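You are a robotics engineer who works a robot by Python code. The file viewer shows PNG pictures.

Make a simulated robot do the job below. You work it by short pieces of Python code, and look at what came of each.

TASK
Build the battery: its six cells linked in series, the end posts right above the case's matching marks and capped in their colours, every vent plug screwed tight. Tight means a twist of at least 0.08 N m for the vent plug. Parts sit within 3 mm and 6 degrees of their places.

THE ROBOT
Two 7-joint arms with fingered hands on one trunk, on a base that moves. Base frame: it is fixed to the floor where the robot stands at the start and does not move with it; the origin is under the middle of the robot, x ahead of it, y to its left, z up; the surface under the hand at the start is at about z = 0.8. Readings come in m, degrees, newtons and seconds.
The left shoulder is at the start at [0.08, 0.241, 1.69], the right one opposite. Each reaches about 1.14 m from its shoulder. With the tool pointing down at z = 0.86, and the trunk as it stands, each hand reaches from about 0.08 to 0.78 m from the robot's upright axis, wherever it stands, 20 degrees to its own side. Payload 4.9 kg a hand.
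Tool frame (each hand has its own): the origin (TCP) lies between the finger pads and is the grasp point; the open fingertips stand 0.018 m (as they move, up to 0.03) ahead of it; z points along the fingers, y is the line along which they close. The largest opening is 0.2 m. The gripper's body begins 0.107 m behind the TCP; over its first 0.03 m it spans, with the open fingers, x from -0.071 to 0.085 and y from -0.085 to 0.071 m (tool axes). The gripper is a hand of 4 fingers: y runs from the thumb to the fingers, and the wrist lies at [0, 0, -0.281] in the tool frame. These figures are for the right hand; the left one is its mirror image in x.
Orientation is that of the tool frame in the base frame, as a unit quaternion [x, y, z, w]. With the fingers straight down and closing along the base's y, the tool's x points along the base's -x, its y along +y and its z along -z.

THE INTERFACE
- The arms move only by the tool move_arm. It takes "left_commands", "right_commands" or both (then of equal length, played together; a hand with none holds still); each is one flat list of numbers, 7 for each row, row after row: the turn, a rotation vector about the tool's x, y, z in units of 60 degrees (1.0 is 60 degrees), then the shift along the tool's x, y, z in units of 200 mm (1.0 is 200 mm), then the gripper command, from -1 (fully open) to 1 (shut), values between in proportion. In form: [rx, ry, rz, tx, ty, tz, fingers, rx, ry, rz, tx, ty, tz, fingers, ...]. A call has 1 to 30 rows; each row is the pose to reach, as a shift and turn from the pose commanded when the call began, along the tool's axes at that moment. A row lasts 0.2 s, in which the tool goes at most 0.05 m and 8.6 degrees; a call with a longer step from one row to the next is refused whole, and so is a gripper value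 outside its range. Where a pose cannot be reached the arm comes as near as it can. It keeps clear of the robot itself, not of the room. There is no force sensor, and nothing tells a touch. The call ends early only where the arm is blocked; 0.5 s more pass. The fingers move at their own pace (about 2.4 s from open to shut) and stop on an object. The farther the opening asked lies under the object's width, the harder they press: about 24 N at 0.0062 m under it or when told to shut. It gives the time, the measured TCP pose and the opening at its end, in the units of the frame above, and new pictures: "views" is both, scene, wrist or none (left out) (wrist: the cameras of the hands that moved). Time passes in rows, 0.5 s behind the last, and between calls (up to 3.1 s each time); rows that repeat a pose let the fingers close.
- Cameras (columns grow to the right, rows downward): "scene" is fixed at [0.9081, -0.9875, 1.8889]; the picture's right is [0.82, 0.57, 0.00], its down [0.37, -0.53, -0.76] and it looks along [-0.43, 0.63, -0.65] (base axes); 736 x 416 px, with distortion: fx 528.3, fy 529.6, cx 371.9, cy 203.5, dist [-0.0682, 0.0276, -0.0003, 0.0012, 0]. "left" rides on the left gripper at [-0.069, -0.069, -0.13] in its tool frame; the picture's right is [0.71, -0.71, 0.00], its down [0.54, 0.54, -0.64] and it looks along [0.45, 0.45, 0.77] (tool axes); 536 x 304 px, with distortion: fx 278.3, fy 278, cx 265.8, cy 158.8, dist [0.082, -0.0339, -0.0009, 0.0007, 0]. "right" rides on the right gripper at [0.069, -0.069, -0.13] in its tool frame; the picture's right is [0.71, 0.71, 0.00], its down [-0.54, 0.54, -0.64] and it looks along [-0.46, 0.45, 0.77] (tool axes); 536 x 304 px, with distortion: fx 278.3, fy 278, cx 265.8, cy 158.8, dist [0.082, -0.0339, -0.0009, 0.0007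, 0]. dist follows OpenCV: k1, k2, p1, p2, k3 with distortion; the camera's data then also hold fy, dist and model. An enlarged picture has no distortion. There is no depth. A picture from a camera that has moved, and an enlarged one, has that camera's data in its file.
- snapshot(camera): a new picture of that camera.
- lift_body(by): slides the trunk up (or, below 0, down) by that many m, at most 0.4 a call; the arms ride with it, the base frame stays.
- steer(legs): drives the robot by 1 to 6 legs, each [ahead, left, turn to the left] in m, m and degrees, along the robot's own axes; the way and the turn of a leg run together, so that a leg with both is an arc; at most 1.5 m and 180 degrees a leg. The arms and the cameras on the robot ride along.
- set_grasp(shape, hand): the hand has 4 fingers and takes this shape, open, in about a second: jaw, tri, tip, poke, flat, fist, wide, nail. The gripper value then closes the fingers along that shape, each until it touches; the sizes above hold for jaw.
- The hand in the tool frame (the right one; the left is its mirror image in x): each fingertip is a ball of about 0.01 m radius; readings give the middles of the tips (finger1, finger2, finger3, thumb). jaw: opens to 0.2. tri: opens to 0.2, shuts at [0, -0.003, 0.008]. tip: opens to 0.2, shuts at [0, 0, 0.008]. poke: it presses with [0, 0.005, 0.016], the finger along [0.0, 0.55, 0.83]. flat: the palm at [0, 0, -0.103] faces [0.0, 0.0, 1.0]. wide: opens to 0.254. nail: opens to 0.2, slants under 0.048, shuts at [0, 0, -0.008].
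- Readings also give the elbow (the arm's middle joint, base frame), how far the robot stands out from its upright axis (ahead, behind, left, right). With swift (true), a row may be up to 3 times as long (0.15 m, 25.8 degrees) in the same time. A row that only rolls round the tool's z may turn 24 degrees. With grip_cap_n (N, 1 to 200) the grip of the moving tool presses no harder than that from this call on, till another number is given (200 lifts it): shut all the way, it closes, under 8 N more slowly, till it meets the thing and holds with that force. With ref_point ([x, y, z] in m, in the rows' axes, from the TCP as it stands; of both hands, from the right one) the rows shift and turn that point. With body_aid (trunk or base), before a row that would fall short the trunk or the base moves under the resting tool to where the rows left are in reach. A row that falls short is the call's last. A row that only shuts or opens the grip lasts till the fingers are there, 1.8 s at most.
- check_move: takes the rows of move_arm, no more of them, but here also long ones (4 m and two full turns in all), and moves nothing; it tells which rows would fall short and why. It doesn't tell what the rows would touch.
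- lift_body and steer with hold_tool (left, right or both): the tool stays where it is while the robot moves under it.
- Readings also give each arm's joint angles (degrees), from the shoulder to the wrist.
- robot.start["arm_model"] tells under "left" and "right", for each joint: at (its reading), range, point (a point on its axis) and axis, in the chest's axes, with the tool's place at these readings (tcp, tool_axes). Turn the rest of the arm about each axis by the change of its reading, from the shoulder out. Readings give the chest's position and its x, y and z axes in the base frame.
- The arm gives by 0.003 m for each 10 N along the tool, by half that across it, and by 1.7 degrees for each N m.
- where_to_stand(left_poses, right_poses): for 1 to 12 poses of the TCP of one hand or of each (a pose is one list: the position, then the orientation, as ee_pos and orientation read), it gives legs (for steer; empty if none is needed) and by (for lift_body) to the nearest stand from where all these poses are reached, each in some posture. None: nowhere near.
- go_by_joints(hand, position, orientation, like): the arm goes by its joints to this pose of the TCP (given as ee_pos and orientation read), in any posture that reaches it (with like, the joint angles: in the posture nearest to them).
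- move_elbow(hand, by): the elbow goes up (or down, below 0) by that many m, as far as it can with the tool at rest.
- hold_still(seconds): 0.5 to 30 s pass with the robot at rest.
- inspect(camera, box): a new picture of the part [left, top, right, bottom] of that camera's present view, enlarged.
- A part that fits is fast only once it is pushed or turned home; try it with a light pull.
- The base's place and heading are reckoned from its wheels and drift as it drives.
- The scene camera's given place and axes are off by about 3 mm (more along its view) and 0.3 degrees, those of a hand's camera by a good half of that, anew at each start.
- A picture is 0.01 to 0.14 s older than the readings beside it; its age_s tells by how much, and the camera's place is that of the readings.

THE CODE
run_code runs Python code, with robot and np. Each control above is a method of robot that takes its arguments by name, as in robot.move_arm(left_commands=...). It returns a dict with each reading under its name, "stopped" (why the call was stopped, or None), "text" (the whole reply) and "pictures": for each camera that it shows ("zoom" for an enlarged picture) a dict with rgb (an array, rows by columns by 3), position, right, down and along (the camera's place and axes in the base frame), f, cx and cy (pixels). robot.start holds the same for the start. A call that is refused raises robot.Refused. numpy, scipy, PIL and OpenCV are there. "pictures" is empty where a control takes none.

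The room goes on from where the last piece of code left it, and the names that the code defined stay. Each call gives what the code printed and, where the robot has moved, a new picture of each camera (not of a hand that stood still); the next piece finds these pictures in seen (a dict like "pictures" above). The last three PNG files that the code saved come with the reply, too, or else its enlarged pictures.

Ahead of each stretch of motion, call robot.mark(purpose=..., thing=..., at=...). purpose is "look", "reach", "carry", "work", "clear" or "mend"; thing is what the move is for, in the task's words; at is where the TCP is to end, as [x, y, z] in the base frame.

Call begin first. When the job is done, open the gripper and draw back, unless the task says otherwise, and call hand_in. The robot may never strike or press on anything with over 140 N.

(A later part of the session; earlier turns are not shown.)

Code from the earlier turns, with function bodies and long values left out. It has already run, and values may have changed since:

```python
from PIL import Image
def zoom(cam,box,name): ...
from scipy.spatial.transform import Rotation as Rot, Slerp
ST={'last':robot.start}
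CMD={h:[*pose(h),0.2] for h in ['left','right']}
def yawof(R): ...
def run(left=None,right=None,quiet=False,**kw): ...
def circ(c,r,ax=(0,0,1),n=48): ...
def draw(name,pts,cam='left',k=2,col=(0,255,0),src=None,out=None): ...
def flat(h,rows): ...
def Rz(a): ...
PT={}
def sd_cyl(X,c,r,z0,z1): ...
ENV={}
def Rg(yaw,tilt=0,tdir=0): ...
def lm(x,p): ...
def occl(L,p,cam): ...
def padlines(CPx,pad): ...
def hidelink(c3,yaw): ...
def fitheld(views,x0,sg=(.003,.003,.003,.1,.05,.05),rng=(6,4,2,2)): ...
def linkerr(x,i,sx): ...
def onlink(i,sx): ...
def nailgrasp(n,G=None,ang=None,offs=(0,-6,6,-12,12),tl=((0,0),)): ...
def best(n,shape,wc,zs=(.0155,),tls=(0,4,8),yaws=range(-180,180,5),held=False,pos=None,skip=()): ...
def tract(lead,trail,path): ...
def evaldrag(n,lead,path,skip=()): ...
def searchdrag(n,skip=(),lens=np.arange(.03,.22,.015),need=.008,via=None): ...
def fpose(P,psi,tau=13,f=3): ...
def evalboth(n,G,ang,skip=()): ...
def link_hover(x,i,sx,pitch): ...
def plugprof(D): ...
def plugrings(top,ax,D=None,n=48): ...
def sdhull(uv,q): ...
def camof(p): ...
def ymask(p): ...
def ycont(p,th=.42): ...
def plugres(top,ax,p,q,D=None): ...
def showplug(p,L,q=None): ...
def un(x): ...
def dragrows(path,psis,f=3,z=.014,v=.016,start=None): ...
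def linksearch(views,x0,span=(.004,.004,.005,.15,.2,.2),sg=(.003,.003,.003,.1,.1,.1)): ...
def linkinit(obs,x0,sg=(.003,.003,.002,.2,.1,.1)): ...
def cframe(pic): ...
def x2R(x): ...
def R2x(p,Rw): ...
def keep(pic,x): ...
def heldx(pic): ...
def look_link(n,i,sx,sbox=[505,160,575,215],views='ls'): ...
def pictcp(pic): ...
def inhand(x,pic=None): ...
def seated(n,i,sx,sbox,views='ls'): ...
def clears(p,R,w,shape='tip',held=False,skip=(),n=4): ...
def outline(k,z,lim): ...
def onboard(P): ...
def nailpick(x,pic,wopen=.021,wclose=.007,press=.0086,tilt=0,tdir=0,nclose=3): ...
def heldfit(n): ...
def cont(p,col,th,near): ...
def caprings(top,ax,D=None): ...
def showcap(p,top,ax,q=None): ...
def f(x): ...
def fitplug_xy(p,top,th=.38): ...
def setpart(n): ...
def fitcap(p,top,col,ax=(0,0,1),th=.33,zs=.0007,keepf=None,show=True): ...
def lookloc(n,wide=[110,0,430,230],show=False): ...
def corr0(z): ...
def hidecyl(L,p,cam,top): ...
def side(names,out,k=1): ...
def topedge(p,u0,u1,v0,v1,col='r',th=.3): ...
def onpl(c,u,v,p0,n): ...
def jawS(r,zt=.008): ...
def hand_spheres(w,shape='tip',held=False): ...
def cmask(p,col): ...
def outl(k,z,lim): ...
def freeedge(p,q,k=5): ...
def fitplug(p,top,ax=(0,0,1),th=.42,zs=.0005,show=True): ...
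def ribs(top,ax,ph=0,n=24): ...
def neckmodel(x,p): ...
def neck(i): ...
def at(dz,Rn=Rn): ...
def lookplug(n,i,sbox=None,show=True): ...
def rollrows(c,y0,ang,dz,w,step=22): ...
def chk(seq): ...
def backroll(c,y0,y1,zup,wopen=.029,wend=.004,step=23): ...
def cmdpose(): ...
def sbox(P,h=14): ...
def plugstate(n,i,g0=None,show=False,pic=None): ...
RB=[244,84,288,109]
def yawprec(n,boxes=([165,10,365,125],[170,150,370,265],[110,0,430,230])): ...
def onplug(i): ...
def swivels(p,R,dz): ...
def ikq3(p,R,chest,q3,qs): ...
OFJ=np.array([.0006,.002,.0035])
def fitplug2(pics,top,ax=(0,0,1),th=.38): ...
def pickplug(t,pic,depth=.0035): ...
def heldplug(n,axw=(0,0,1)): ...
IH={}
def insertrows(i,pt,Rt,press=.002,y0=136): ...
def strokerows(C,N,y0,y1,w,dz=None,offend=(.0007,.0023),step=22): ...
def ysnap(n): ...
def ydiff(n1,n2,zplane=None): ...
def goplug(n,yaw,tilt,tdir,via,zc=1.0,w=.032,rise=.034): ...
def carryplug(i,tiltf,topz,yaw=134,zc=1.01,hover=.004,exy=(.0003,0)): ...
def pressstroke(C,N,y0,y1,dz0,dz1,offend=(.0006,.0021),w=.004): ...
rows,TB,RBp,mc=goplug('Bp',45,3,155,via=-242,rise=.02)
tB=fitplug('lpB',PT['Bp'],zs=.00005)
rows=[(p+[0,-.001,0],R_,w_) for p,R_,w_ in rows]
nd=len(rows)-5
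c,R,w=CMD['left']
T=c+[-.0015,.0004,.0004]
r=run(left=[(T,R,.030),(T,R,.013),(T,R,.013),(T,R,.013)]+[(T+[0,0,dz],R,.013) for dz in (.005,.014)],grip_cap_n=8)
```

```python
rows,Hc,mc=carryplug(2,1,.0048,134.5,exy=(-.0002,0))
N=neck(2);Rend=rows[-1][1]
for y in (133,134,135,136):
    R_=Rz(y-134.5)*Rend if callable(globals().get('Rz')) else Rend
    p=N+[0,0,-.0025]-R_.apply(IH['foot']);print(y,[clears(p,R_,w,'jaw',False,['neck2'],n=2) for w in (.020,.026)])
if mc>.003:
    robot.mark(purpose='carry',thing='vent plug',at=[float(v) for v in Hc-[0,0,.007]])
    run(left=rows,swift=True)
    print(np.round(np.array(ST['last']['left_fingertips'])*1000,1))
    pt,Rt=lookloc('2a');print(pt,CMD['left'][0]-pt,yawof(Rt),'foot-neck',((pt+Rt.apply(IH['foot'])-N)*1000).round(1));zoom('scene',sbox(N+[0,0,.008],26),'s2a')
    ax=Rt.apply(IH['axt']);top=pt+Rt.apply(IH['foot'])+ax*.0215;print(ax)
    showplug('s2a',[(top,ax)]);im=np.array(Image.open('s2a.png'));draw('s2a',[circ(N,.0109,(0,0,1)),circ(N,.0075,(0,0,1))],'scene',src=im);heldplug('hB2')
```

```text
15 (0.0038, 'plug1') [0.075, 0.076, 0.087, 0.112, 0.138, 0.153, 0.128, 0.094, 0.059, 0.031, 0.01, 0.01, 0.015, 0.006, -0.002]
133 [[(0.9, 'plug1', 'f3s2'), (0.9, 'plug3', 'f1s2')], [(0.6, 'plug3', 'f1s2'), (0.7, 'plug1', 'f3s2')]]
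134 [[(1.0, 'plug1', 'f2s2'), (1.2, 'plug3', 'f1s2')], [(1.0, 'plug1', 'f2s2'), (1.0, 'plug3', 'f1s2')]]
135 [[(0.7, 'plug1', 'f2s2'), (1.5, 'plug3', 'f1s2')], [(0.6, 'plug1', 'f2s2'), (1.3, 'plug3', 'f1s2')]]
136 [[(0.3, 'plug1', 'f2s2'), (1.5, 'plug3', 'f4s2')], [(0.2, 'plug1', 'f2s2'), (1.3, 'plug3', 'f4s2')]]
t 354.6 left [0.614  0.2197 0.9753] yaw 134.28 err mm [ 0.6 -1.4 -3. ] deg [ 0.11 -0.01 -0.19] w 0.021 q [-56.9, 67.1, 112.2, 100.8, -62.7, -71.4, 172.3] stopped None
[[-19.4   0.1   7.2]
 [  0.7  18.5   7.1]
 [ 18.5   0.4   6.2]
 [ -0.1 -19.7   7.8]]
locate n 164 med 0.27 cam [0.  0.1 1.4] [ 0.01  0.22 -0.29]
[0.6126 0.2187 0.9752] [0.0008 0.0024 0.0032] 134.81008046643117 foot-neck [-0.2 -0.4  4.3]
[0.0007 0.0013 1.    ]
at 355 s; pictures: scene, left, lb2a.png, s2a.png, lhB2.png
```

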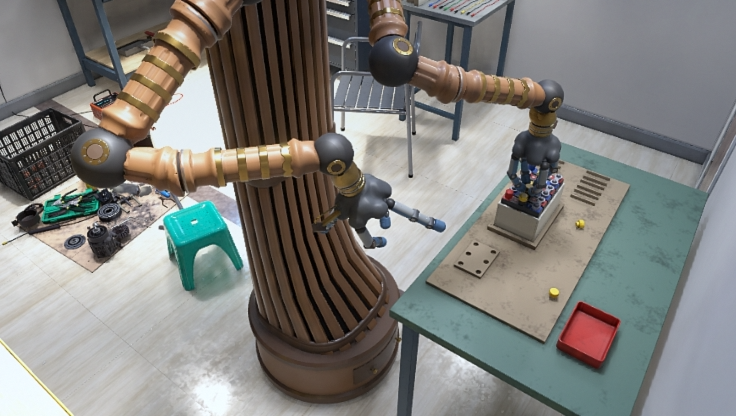

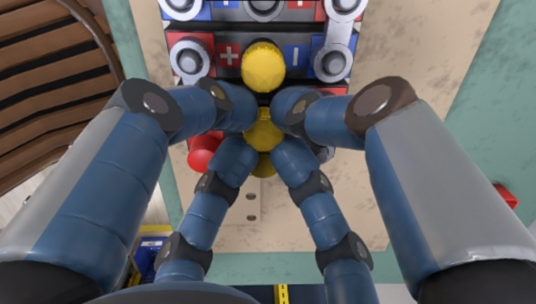

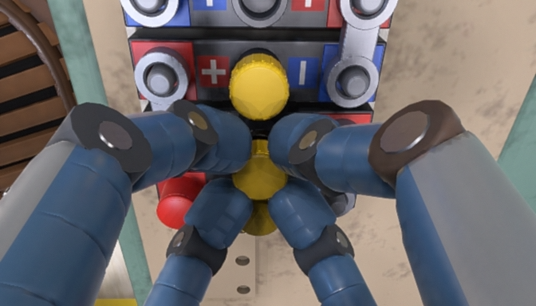

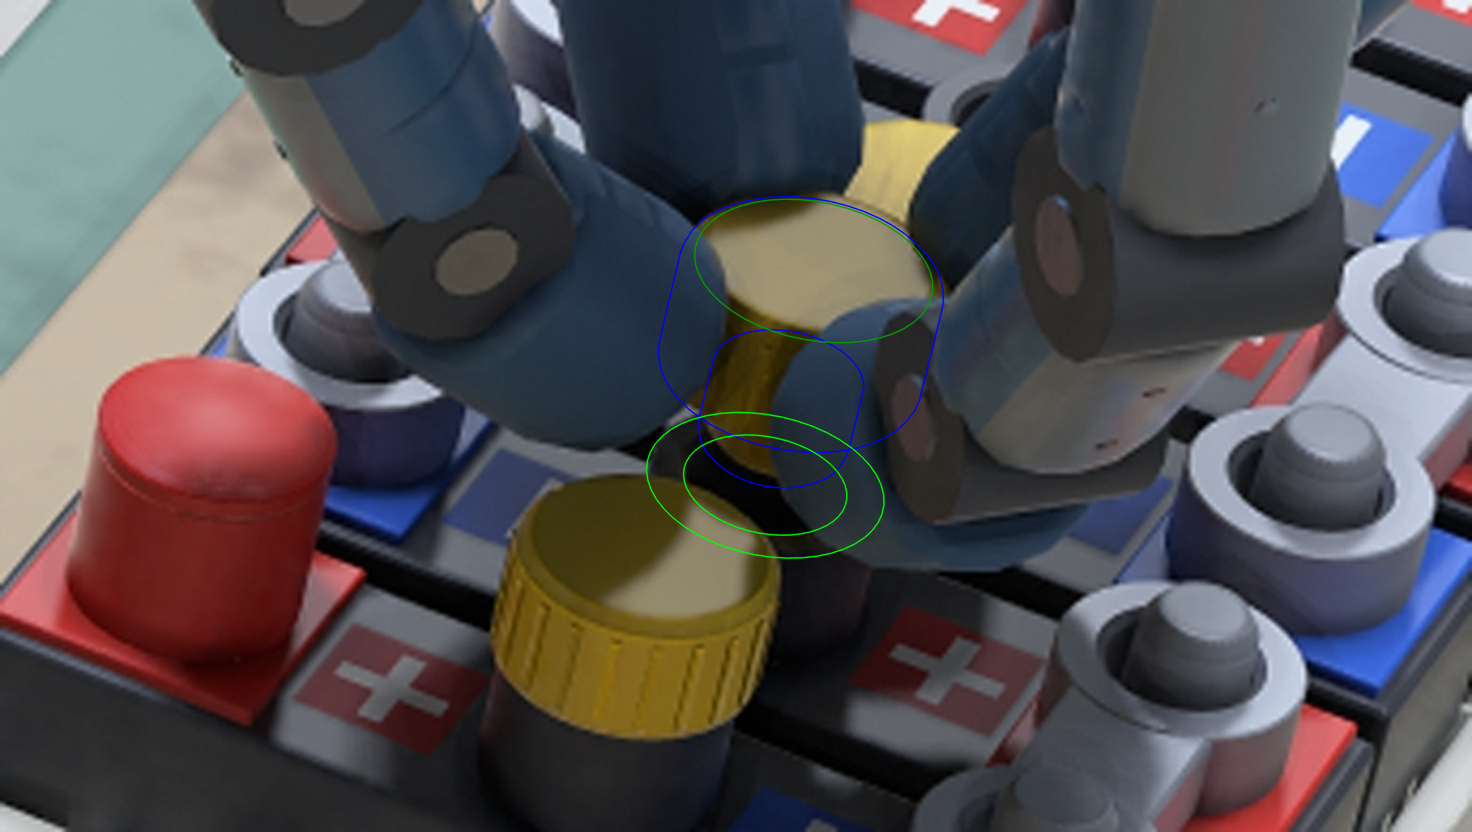

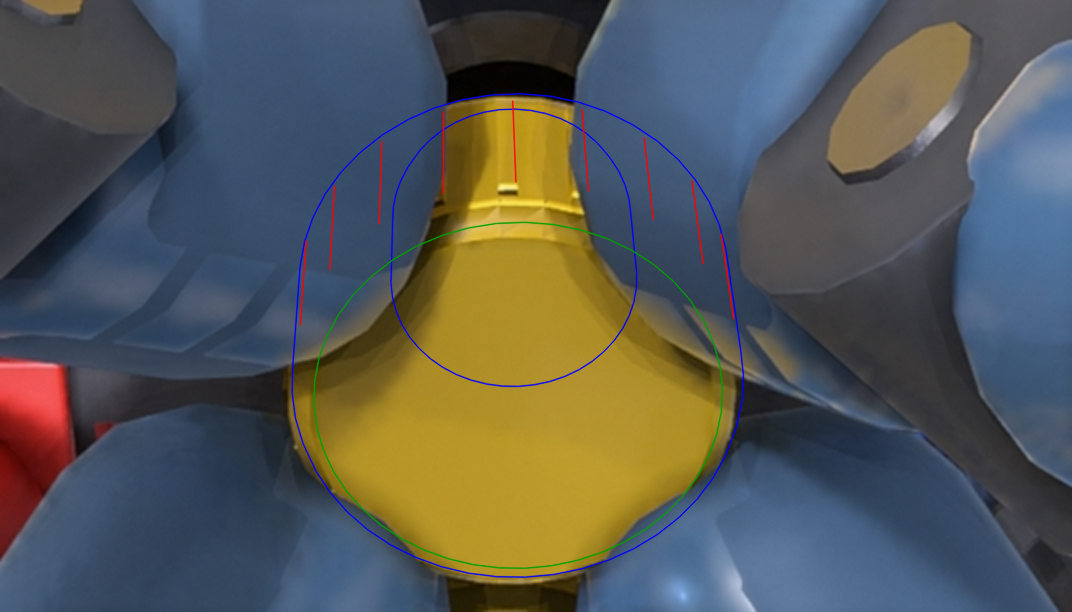

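```python
rows,C,off=insertrows(2,pt,Rt,press=.001,y0=134.5)
rows=[(p+[-.0002,-.0001,0],R_,w_) for p,R_,w_ in rows[:4]]
print(off,[np.round(p,4) for p,_,_ in rows])
r=run(left=rows,grip_cap_n=8)
print(np.round(np.array(r['left_fingertips'])*1000,1))
pt,Rt=lookloc('2b');print(pt,CMD['left'][0]-pt,yawof(Rt),'foot-neck',((pt+Rt.apply(IH['foot'])-N)*1000).round(1));plugstate('2b',2);heldplug('hB3')
showplug('sp2b',[(np.r_[N[:2],.9638],(0,0,1))])
```

```text
[0.0008 0.0024 0.0032] [array([0.6134, 0.2214, 0.9768]), array([0.6134, 0.2214, 0.9745]), array([0.6134, 0.2214, 0.972 ]), array([0.6134, 0.2214, 0.9705])]
t 355.6 left [0.6128 0.2203 0.9691] yaw 134.28 err mm [-0.6 -1.1 -1.4] deg [ 0.11 -0.01 -0.19] w 0.021 q [-56.5, 67.3, 113.0, 100.2, -62.8, -70.4, 172.0] stopped None
[[-19.4   0.1   7.2]
 [  0.7  18.5   7.1]
 [ 18.5   0.4   6.2]
 [ -0.1 -19.7   7.8]]
locate n 168 med 0.27 cam [-2.1  0.4  1.3] [ 0.02  0.66 -0.02]
[0.6118 0.2189 0.9684] [0.0016 0.0025 0.0021] 134.8207340025616 foot-neck [-0.8 -0.2 -2.4]
2b cell 2 gap mm 10.15 rib phase 10.7 amp 2.3
at 356 s; pictures: scene, left, lb2b.png, lhB3.png, sp2b.png
```

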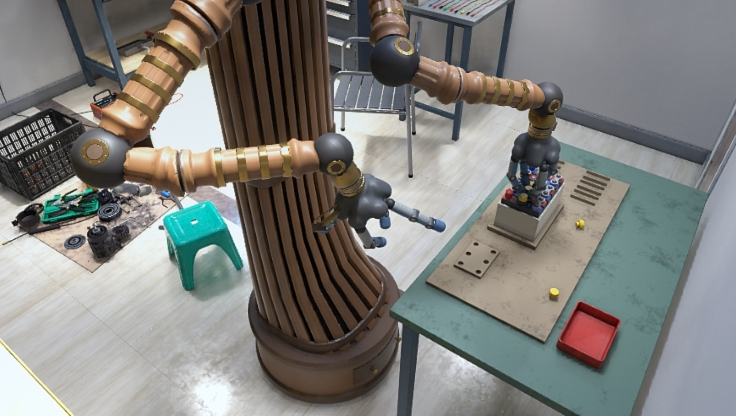

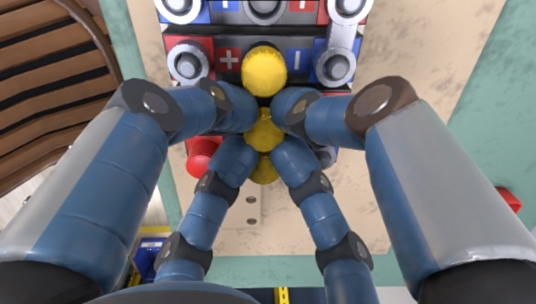

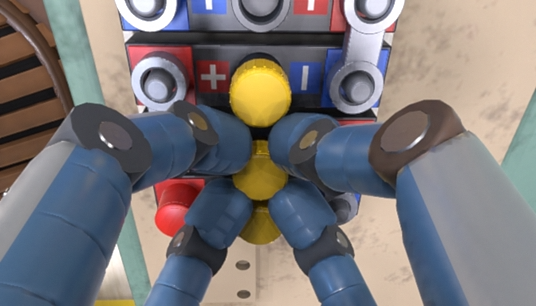

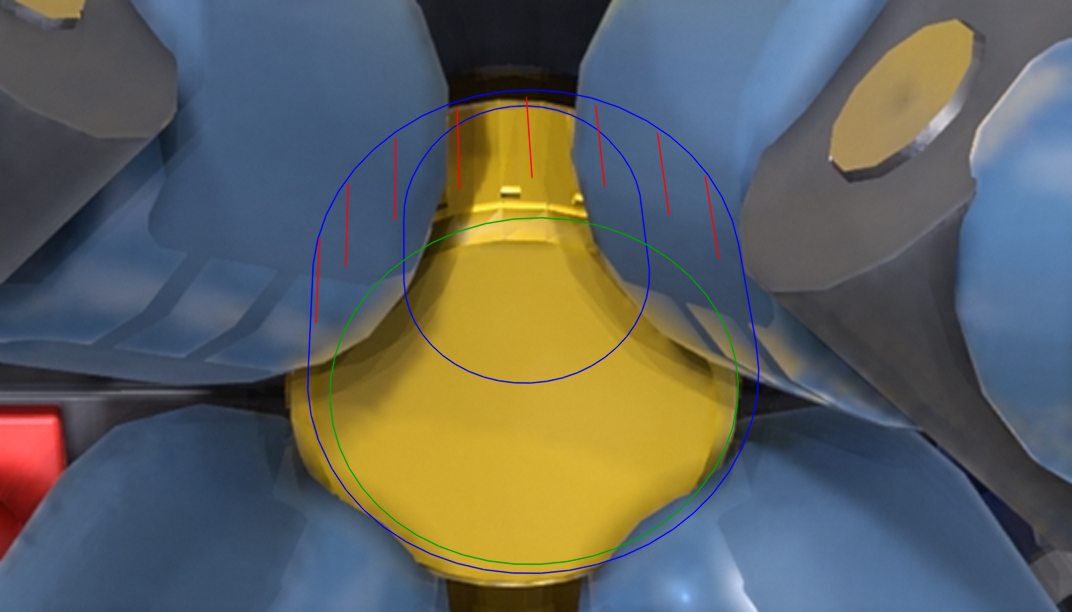

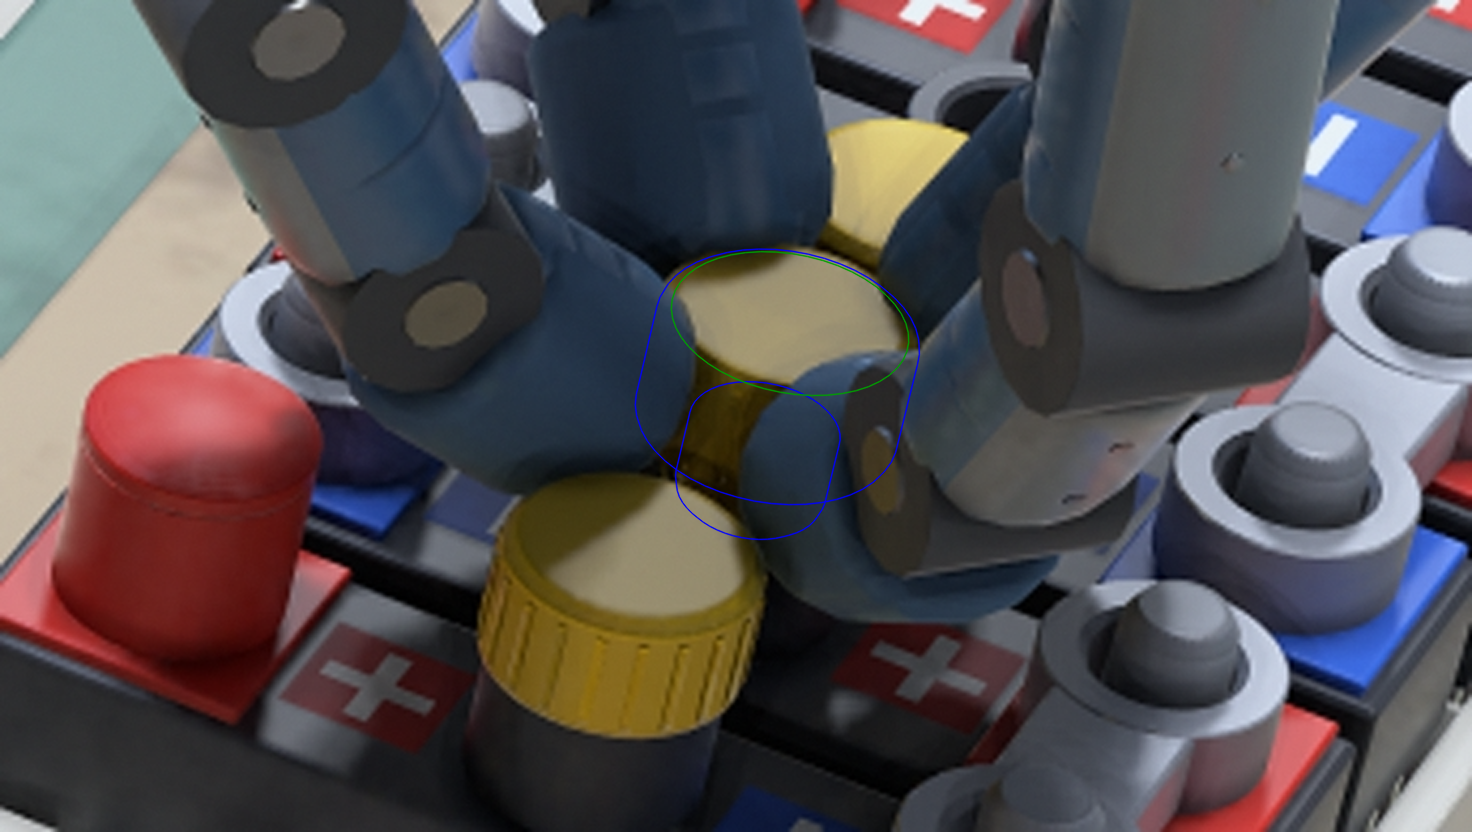

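```python
def topress(i,y0=138,top=.9638,inter=.0025,offxy=(.0009,.0022),wo=.027):
    c,R0,w=CMD['left'];N=neck(i);E=N[:2]+offxy;zt=top+.018+.0034;sl=Slerp([0,1],Rot.concatenate([R0,Rg(y0)]))
    ENV[f'plug{i}']=lambda X:sd_cyl(X,N,.0118,.9445,top)
    at=lambda f,z:np.r_[c[:2]+(E-c[:2])*f,z]
    rows=[(c,R0,wo),(at(.1,c[2]+.004),sl(.1),wo),(at(.4,c[2]+.011),sl(.4),wo),(at(.8,zt+.002),sl(.8),wo-.003),(at(1,zt+.003),sl(1),.014),(at(1,zt+.003),sl(1),.004),(at(1,zt+.0005),sl(1),.004),(at(1,zt-inter),sl(1),.004)]
    print([(round(float(p[2]),4),round(w_,3),clears(p-OFJ,R_,w_,'jaw',False,[f'neck{i}'],n=1)[0][:2]) for p,R_,w_ in rows]);return rows
rows=topress(2);P2=rows[-1][0].copy()
robot.mark(purpose='reach',thing='vent plug of cell 2',at=[float(v) for v in P2])
r=run(left=rows)
print(np.round(np.array(r['left_fingertips'])*1000,1))
pt,Rt=lookloc('2c');print(pt,CMD['left'][0]-pt,yawof(Rt),((pt-N)*1000).round(1));plugstate('2c',2);zoom('left',RB,'lr2c')
showplug('sp2c',[(np.r_[N[:2],.9638],(0,0,1))])
```

```text
[(0.9705, 0.027, (0.6, 'plug3')), (0.9745, 0.027, (1.5, 'plug2')), (0.9815, 0.027, (2.7, 'plug2')), (0.9872, 0.024, (5.3, 'plug2')), (0.9882, 0.014, (3.8, 'plug2')), (0.9882, 0.004, (2.9, 'plug2')), (0.9857, 0.004, (0.4, 'plug2')), (0.9827, 0.004, (-2.6, 'plug2'))]
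t 359.2 left [0.613  0.2212 0.9821] yaw 137.91 err mm [-0.7 -0.6 -0.6] deg [ 0.17 -0.19 -0.09] w 0.0036 q [-53.3, 71.4, 114.7, 100.6, -65.4, -70.5, 172.1] stopped None
[[-14.2   0.2   8.9]
 [ -0.5  10.6   8.3]
 [ 11.2   0.3   7.8]
 [ -0.1 -12.6   9. ]]
locate n 189 med 0.32 cam [0.5 1.  2.1] [ 0.01  0.02 -0.6 ]
[0.6126 0.2202 0.9813] [0.0011 0.0016 0.0014] 138.41619951323898 [-0.2  0.6 36.8]
2c cell 2 gap mm 7.2 rib phase 7.5 amp 2.0
at 359 s; pictures: scene, left, lb2c.png, lr2c.png, sp2c.png
```

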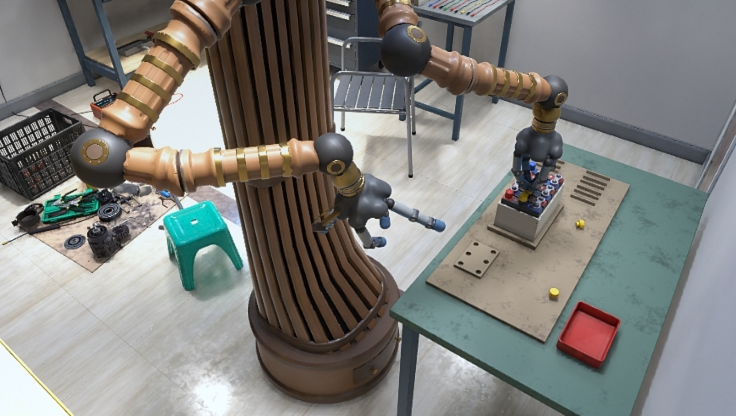

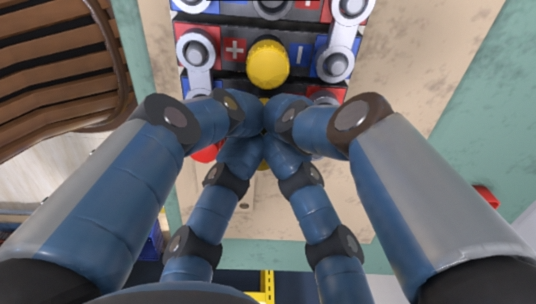

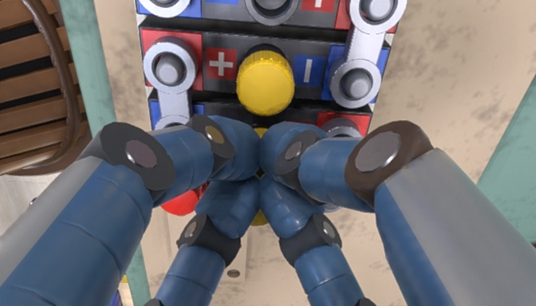

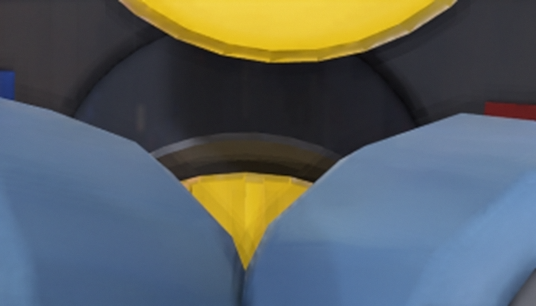

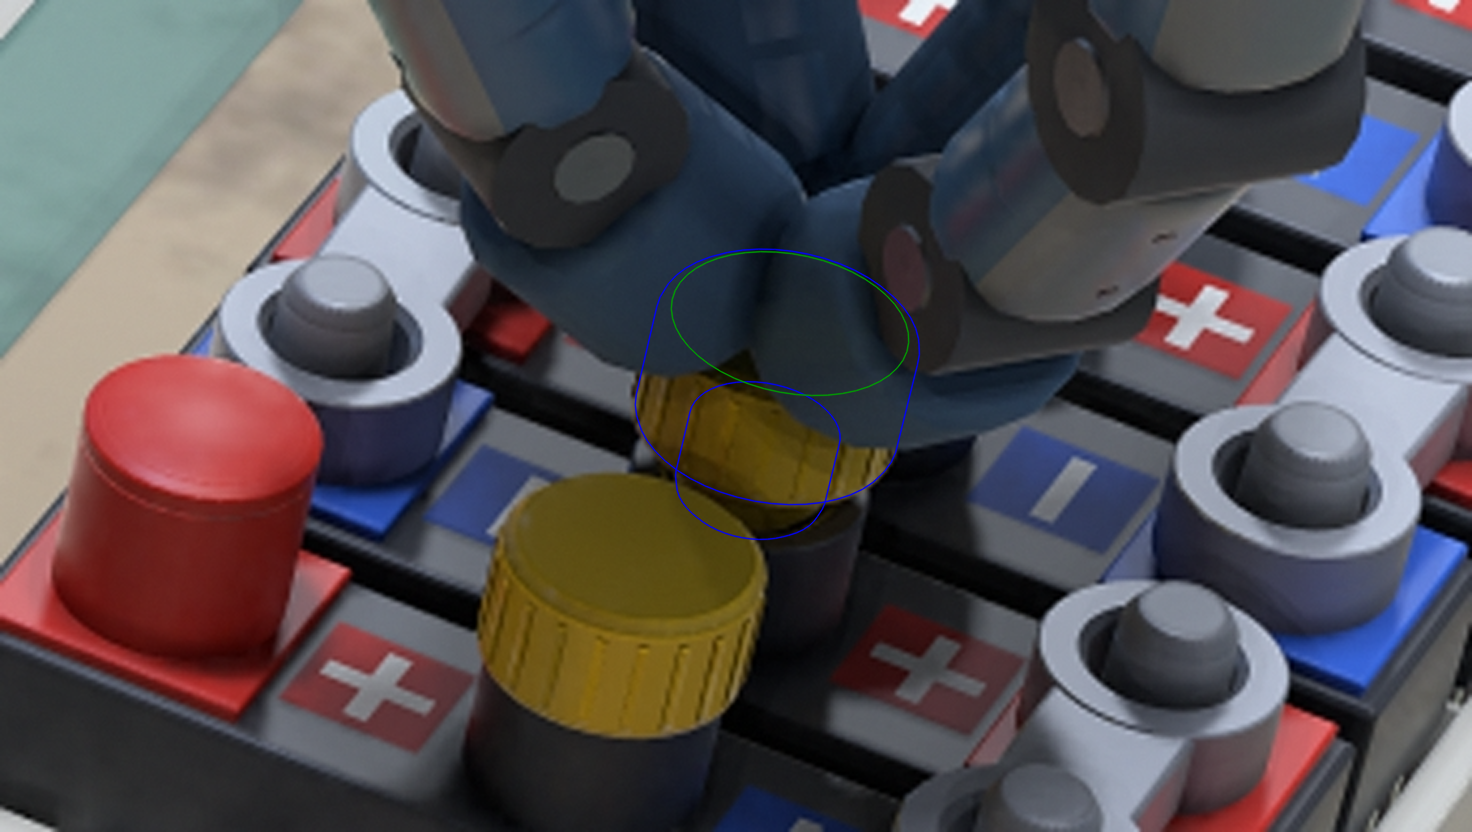

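```python
rows=pressstroke(P2,N,138,-243,-.0025,-.0032,offend=(.0007,.0021))
robot.mark(purpose='work',thing='vent plug of cell 2',at=[float(v) for v in rows[-1][0]])
r=run(left=rows)
print(np.round(np.array(r['left_fingertips'])*1000,1))
pt,Rt=lookloc('2d');print(pt,CMD['left'][0]-pt,yawof(Rt),((pt-N)*1000).round(1));plugstate('2d',2);zoom('left',RB,'lr2d');side(['lr2c','lr2d'],'cmp')
```

```text
t 363.5 left [0.6137 0.2208 0.98  ] yaw 116.66 err mm [ 0.2 -0.9  3. ] deg [ 0.04 -0.16 -0.34] w 0.0036 q [-38.3, 15.5, 43.8, 99.9, -11.3, -110.6, -161.7] stopped None
[[-13.1   0.2   8.3]
 [  1.1  11.3   7.3]
 [ 14.   -0.8   9.3]
 [ -0.1 -12.6   9. ]]
locate n 201 med 0.25 cam [-0.   0.3  0.5] [-0.01  0.03 -0.71]
[0.6132 0.2191 0.9791] [ 0.0003  0.0026 -0.0021] 117.2866350421705 [ 0.4 -0.5 34.6]
2d cell 2 gap mm 4.4 rib phase 5.9 amp 1.0
at 363 s; pictures: scene, left, sp2d.png, lr2d.png, cmp.png
```

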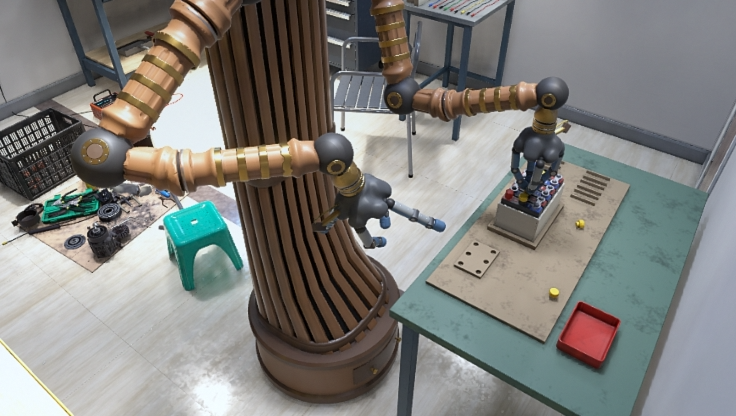

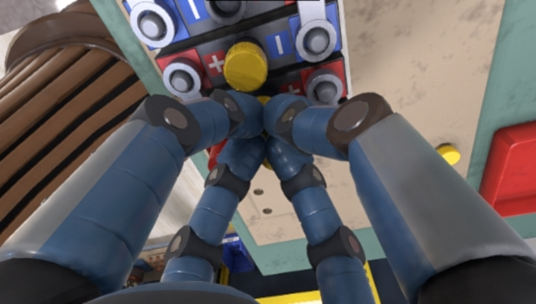

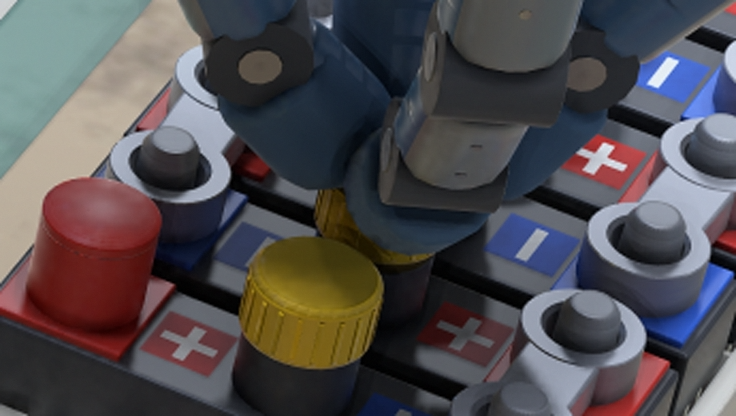

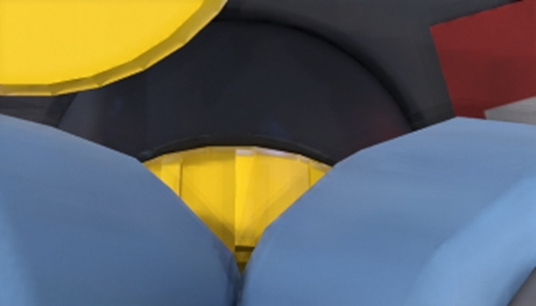

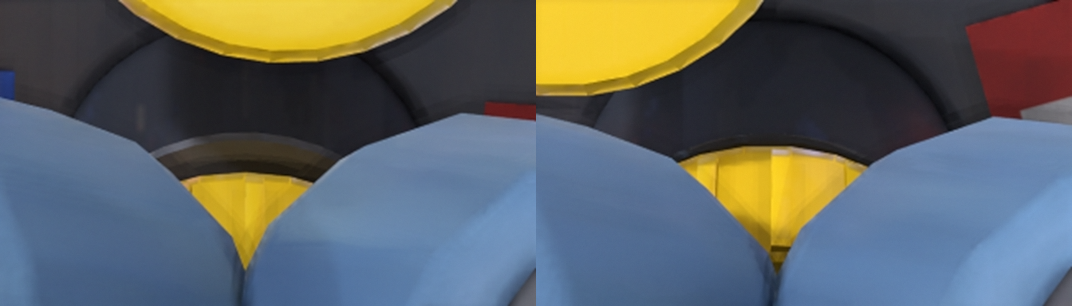

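```python
def repress(zup,zdown,y0,y1=138):
    c=CMD['left'][0].copy();n=int(np.ceil(abs(y1-y0)/23))+1;u=np.r_[.5,np.ones(n-2),.5];u=np.cumsum(u)/u.sum()
    rows=[(np.r_[c[:2],(c[2]+zup)/2],Rg(y0),.004),(np.r_[c[:2],zup],Rg(y0),.004)]+[(np.r_[c[:2],zup],Rg(y0+(y1-y0)*f),.004) for f in u]
    return rows+[(np.r_[c[:2],zup-.004],Rg(y1),.004),(np.r_[c[:2],zdown],Rg(y1),.004)]
rows=repress(.9865,.9782,-243);P2b=rows[-1][0].copy()
robot.mark(purpose='reach',thing='vent plug of cell 2',at=[float(v) for v in P2b])
r=run(left=rows)
pt,Rt=lookloc('2e');print(pt,CMD['left'][0]-pt,yawof(Rt),((pt-N)*1000).round(1));plugstate('2e',2);zoom('left',RB,'lr2e')
if abs(pt[2]-.9785)<.0015 and np.abs(pt-N)[:2].max()<.002:
    rows=pressstroke(P2b,N,138,-243,-.0015,-.0042,offend=(.0005,.0022))
    robot.mark(purpose='work',thing='vent plug of cell 2',at=[float(v) for v in rows[-1][0]])
    r=run(left=rows)
    print(np.round(np.array(r['left_fingertips'])*1000,1))
    pt,Rt=lookloc('2f');print(pt,CMD['left'][0]-pt,yawof(Rt),((pt-N)*1000).round(1));plugstate('2f',2);zoom('left',RB,'lr2f');side(['lr2e','lr2f'],'cmp')
```

```text
t 368.4 left [0.6135 0.2195 0.9786] yaw 137.91 err mm [-0.  -2.2  0.4] deg [-0.08 -0.21 -0.09] w 0.0036 q [-52.8, 72.1, 115.7, 100.2, -65.9, -69.3, 172.0] stopped None
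locate n 177 med 0.27 cam [0.1 0.4 1. ] [ 0.    0.01 -0.56]
[0.6126 0.2185 0.9779] [0.0009 0.0032 0.0003] 138.41007138319972 [-0.2 -1.1 33.4]
2e cell 2 gap mm 4.15 rib phase 8.0 amp 1.8
t 372.7 left [0.6135 0.2198 0.9754] yaw 117.33 err mm [ 0.2 -2.   2.9] deg [-0.38 -0.17  0.33] w 0.0036 q [-39.2, 15.4, 44.9, 99.6, -11.1, -110.1, -161.3] stopped None
[[-12.9   4.1   8.4]
 [  2.8  12.1   8.8]
 [ 12.9  -2.    9.1]
 [ -0.1 -12.6   9. ]]
locate n 196 med 0.25 cam [-2.4  0.9  0.4] [-0.02  0.85 -0.02]
[0.6115 0.2193 0.9748] [ 0.0018  0.0025 -0.0023] 117.92978587910382 [-1.3 -0.3 30.3]
2f cell 2 gap mm 1.6 rib phase 10.5 amp 1.7
at 373 s; pictures: scene, left, sp2f.png, lr2f.png, cmp.png
```

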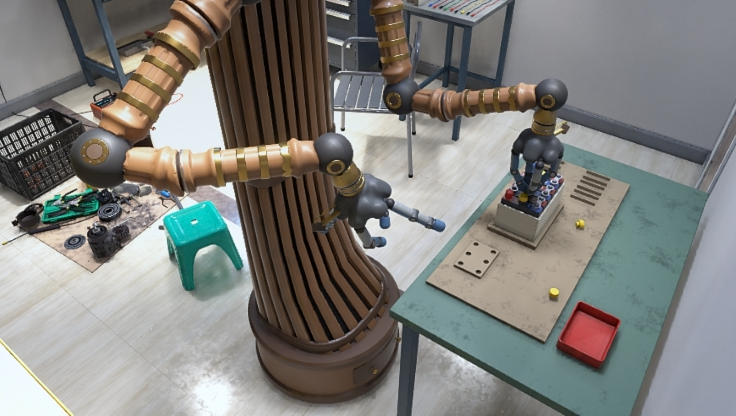

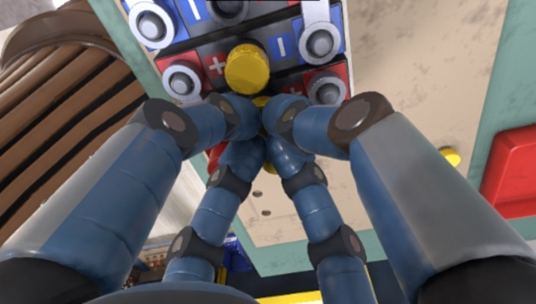

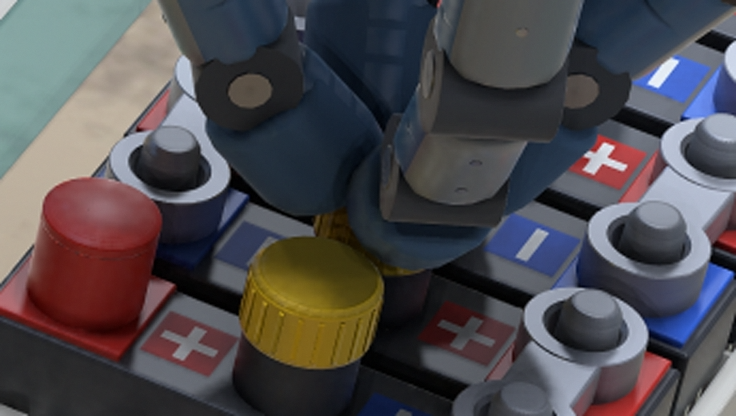

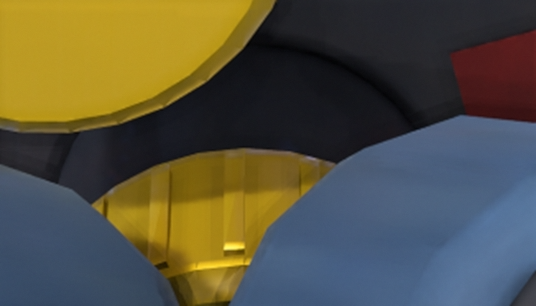

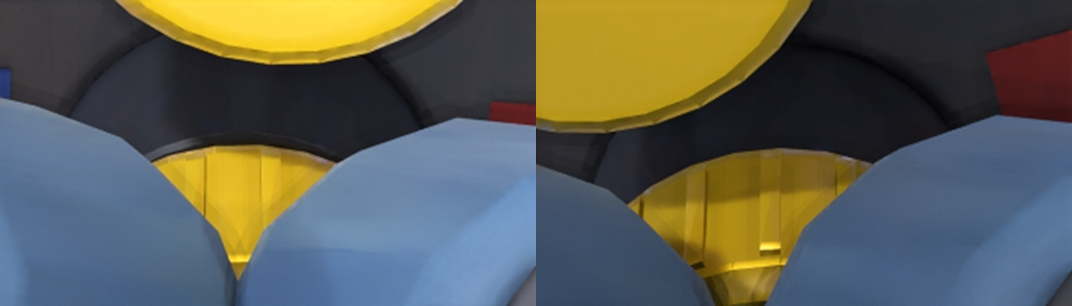

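```python
onplug(2)
rows,TC,RC,mc=goplug('Cp',-135,5,163,via=-243,rise=.02)
t=robot.check_move(left_commands=flat('left',rows+[(TC-[0,0,.002]+[.007,-.002,0],RC,.032)]))['text'];print(t[:200])
if mc>.003 and t.startswith('every'):
    robot.mark(purpose='reach',thing='vent plug',at=[float(v) for v in TC])
    run(left=rows,swift=True,grip_cap_n=8)
    zoom('left',[205,60,335,190],'lpC');tC=fitplug('lpC',PT['Cp'],zs=.00005)
    tC2=fitplug('lpC',PT['Cp'],zs=.01,show=False);zoom('scene',sbox(neck(2)+[0,.01,.006],34),'sall')
```

```text
12 (0.0068, 'plug2') [0.0068, 0.016, 0.0211, 0.0362, 0.0596, 0.0843, 0.1002, 0.1023, 0.0851, 0.063, 0.0467, 0.0399] [122, 132, 144, 157, 169, -180, -166, -151, -138, -135, -135, -135]
every row is in reach
left fingertips at the last pose, as now bent (base frame): [[0.792, 0.003, 0.83], [0.809, 0.008, 0.831], [0.806, 0.025, 0.83], [0.789, 0.024, 0.829]]
t 375.5 left [0.7896 0.0166 0.8688] yaw -135.03 err mm [ 1.6 -2.  -2.1] deg [ 0.28 -0.17  0.09] w 0.0329 q [-37.9, 45.8, 56.8, 43.7, -36.6, -71.5, -43.9] stopped None
plug [0.7908 0.0177 0.835 ] rel [  3.1   0.7 -33.9] tool [ 1.3 -1.  34.1] pictcp-cmd [-0.1 -0.4  0.7] n 100 med 0.56
plug [0.7928 0.0174 0.8318] rel [  5.1   0.4 -37.1] tool [ 2.3  0.4 37.4] pictcp-cmd [-0.1 -0.4  0.7] n 100 med 0.21
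at 376 s; pictures: scene, left, lpC.png, sall.png
```

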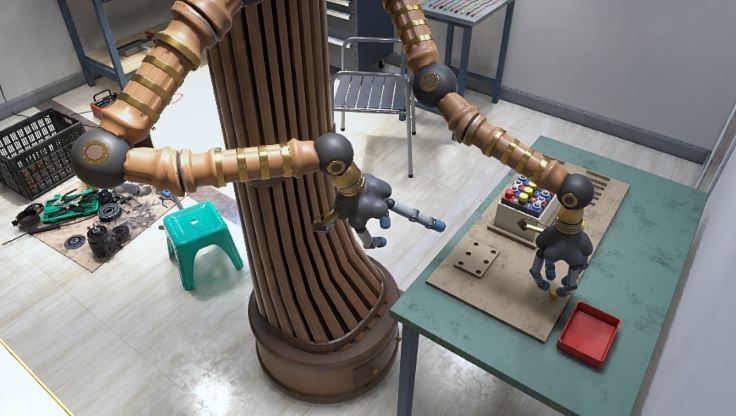

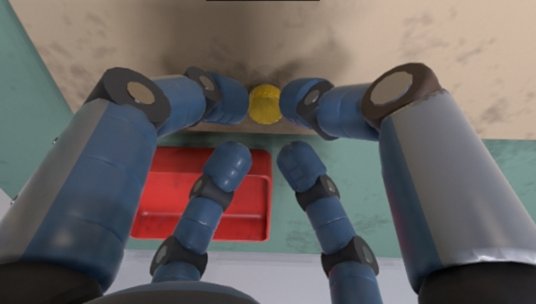

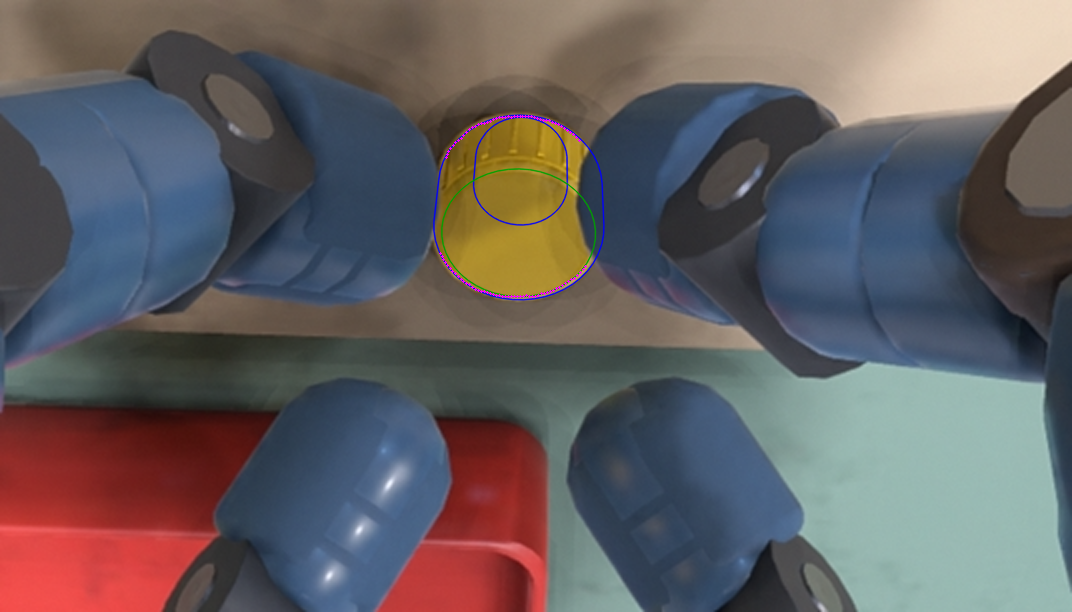

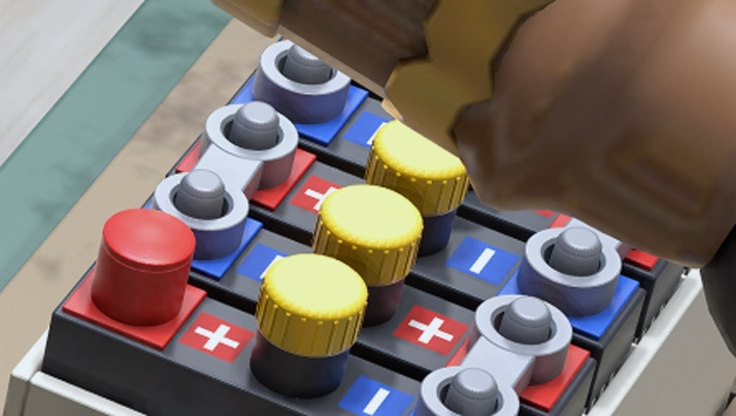

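```python
rows=pickplug(tC,'lpC',.003)
rows=[(p+[-.0008,0,0],R_,w_) for p,R_,w_ in rows]
nd=len(rows)-5
r=run(left=rows[:nd],grip_cap_n=8)
zoom('left',[225,85,305,165],'lpC2');tC3=fitplug('lpC2',tC,zs=.00005)
for i in (1,2,3): plugstate(f'all{i}',i,pic='sall')
```

```text
shift [  2.5   1.  -29. ]
t 376.8 left [0.7908 0.0201 0.8386] yaw -135.03 err mm [ 1.1  0.6 -3.3] deg [ 0.18 -0.21  0.08] w 0.0329 q [-33.4, 46.9, 55.1, 34.5, -38.0, -65.8, -41.5] stopped None
plug [0.7924 0.0174 0.8329] rel [ 2.1 -2.  -6. ] tool [-0.1  2.4  6.2] pictcp-cmd [ 0.8  1.  -0.3] n 428 med 0.85
all1 cell 1 gap mm 1.1 rib phase 15.9 amp 1.8
all2 cell 2 gap mm 10.95 rib phase 12.1 amp 0.5
all3 cell 3 gap mm 10.95 rib phase 4.5 amp 1.2
at 377 s; pictures: scene, left, lpC2.png
```

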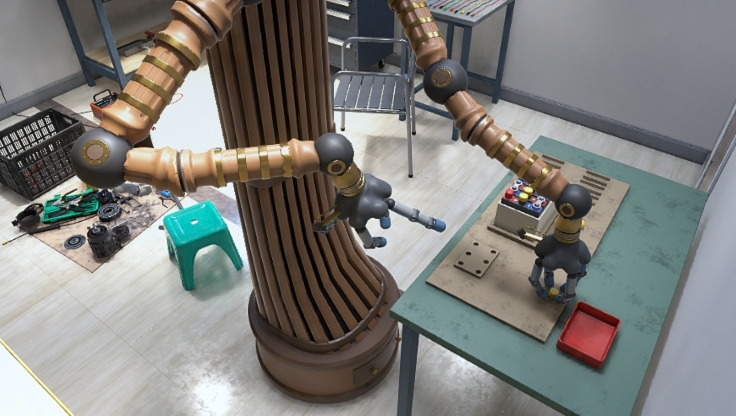

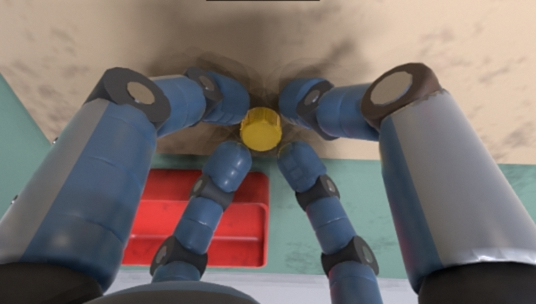

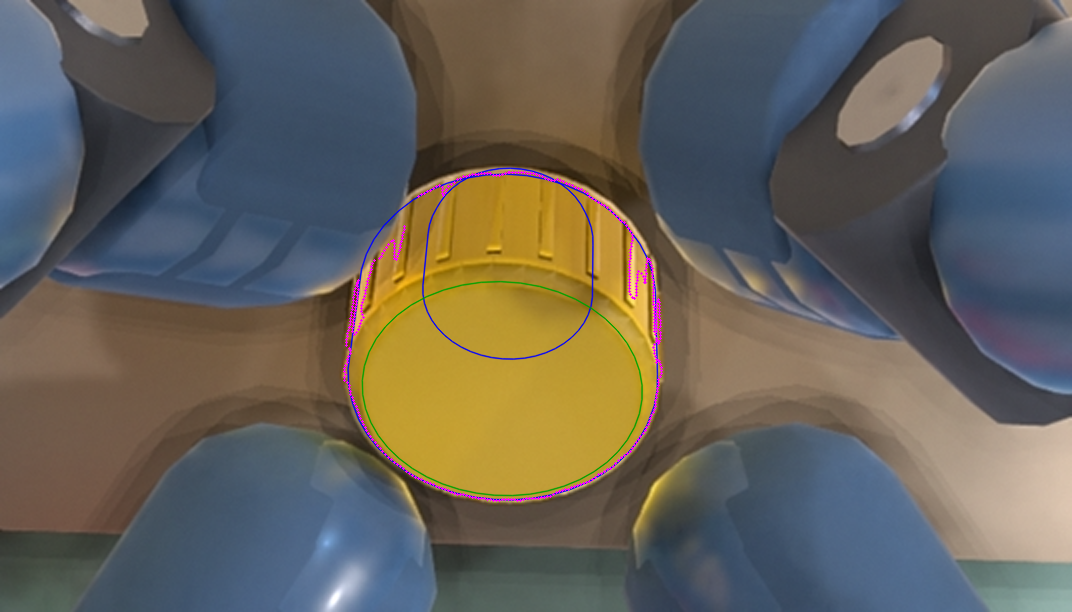

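```python
c,R,w=CMD['left'];T=c+[.0004,-.0025,.0005]
r=run(left=[(T,R,.030),(T,R,.013),(T,R,.013),(T,R,.013)]+[(T+[0,0,dz],R,.013) for dz in (.005,.014)],grip_cap_n=8);ENV.pop('Cp')
print(np.round(np.array(r['left_fingertips'])*1000,1))
heldplug('hC')
```

```text
t 378.9 left [0.7911 0.017  0.8556] yaw -135.03 err mm [ 1.  -0.  -0.8] deg [ 0.18 -0.21  0.08] w 0.0204 q [-35.6, 46.3, 55.4, 39.1, -36.9, -68.7, -42.5] stopped None
[[-18.7   0.2   6.8]
 [  0.8  19.4   8.6]
 [ 20.   -0.5   7.8]
 [  0.2 -19.5   7.6]]
at 379 s; pictures: scene, left, lhC.png
```

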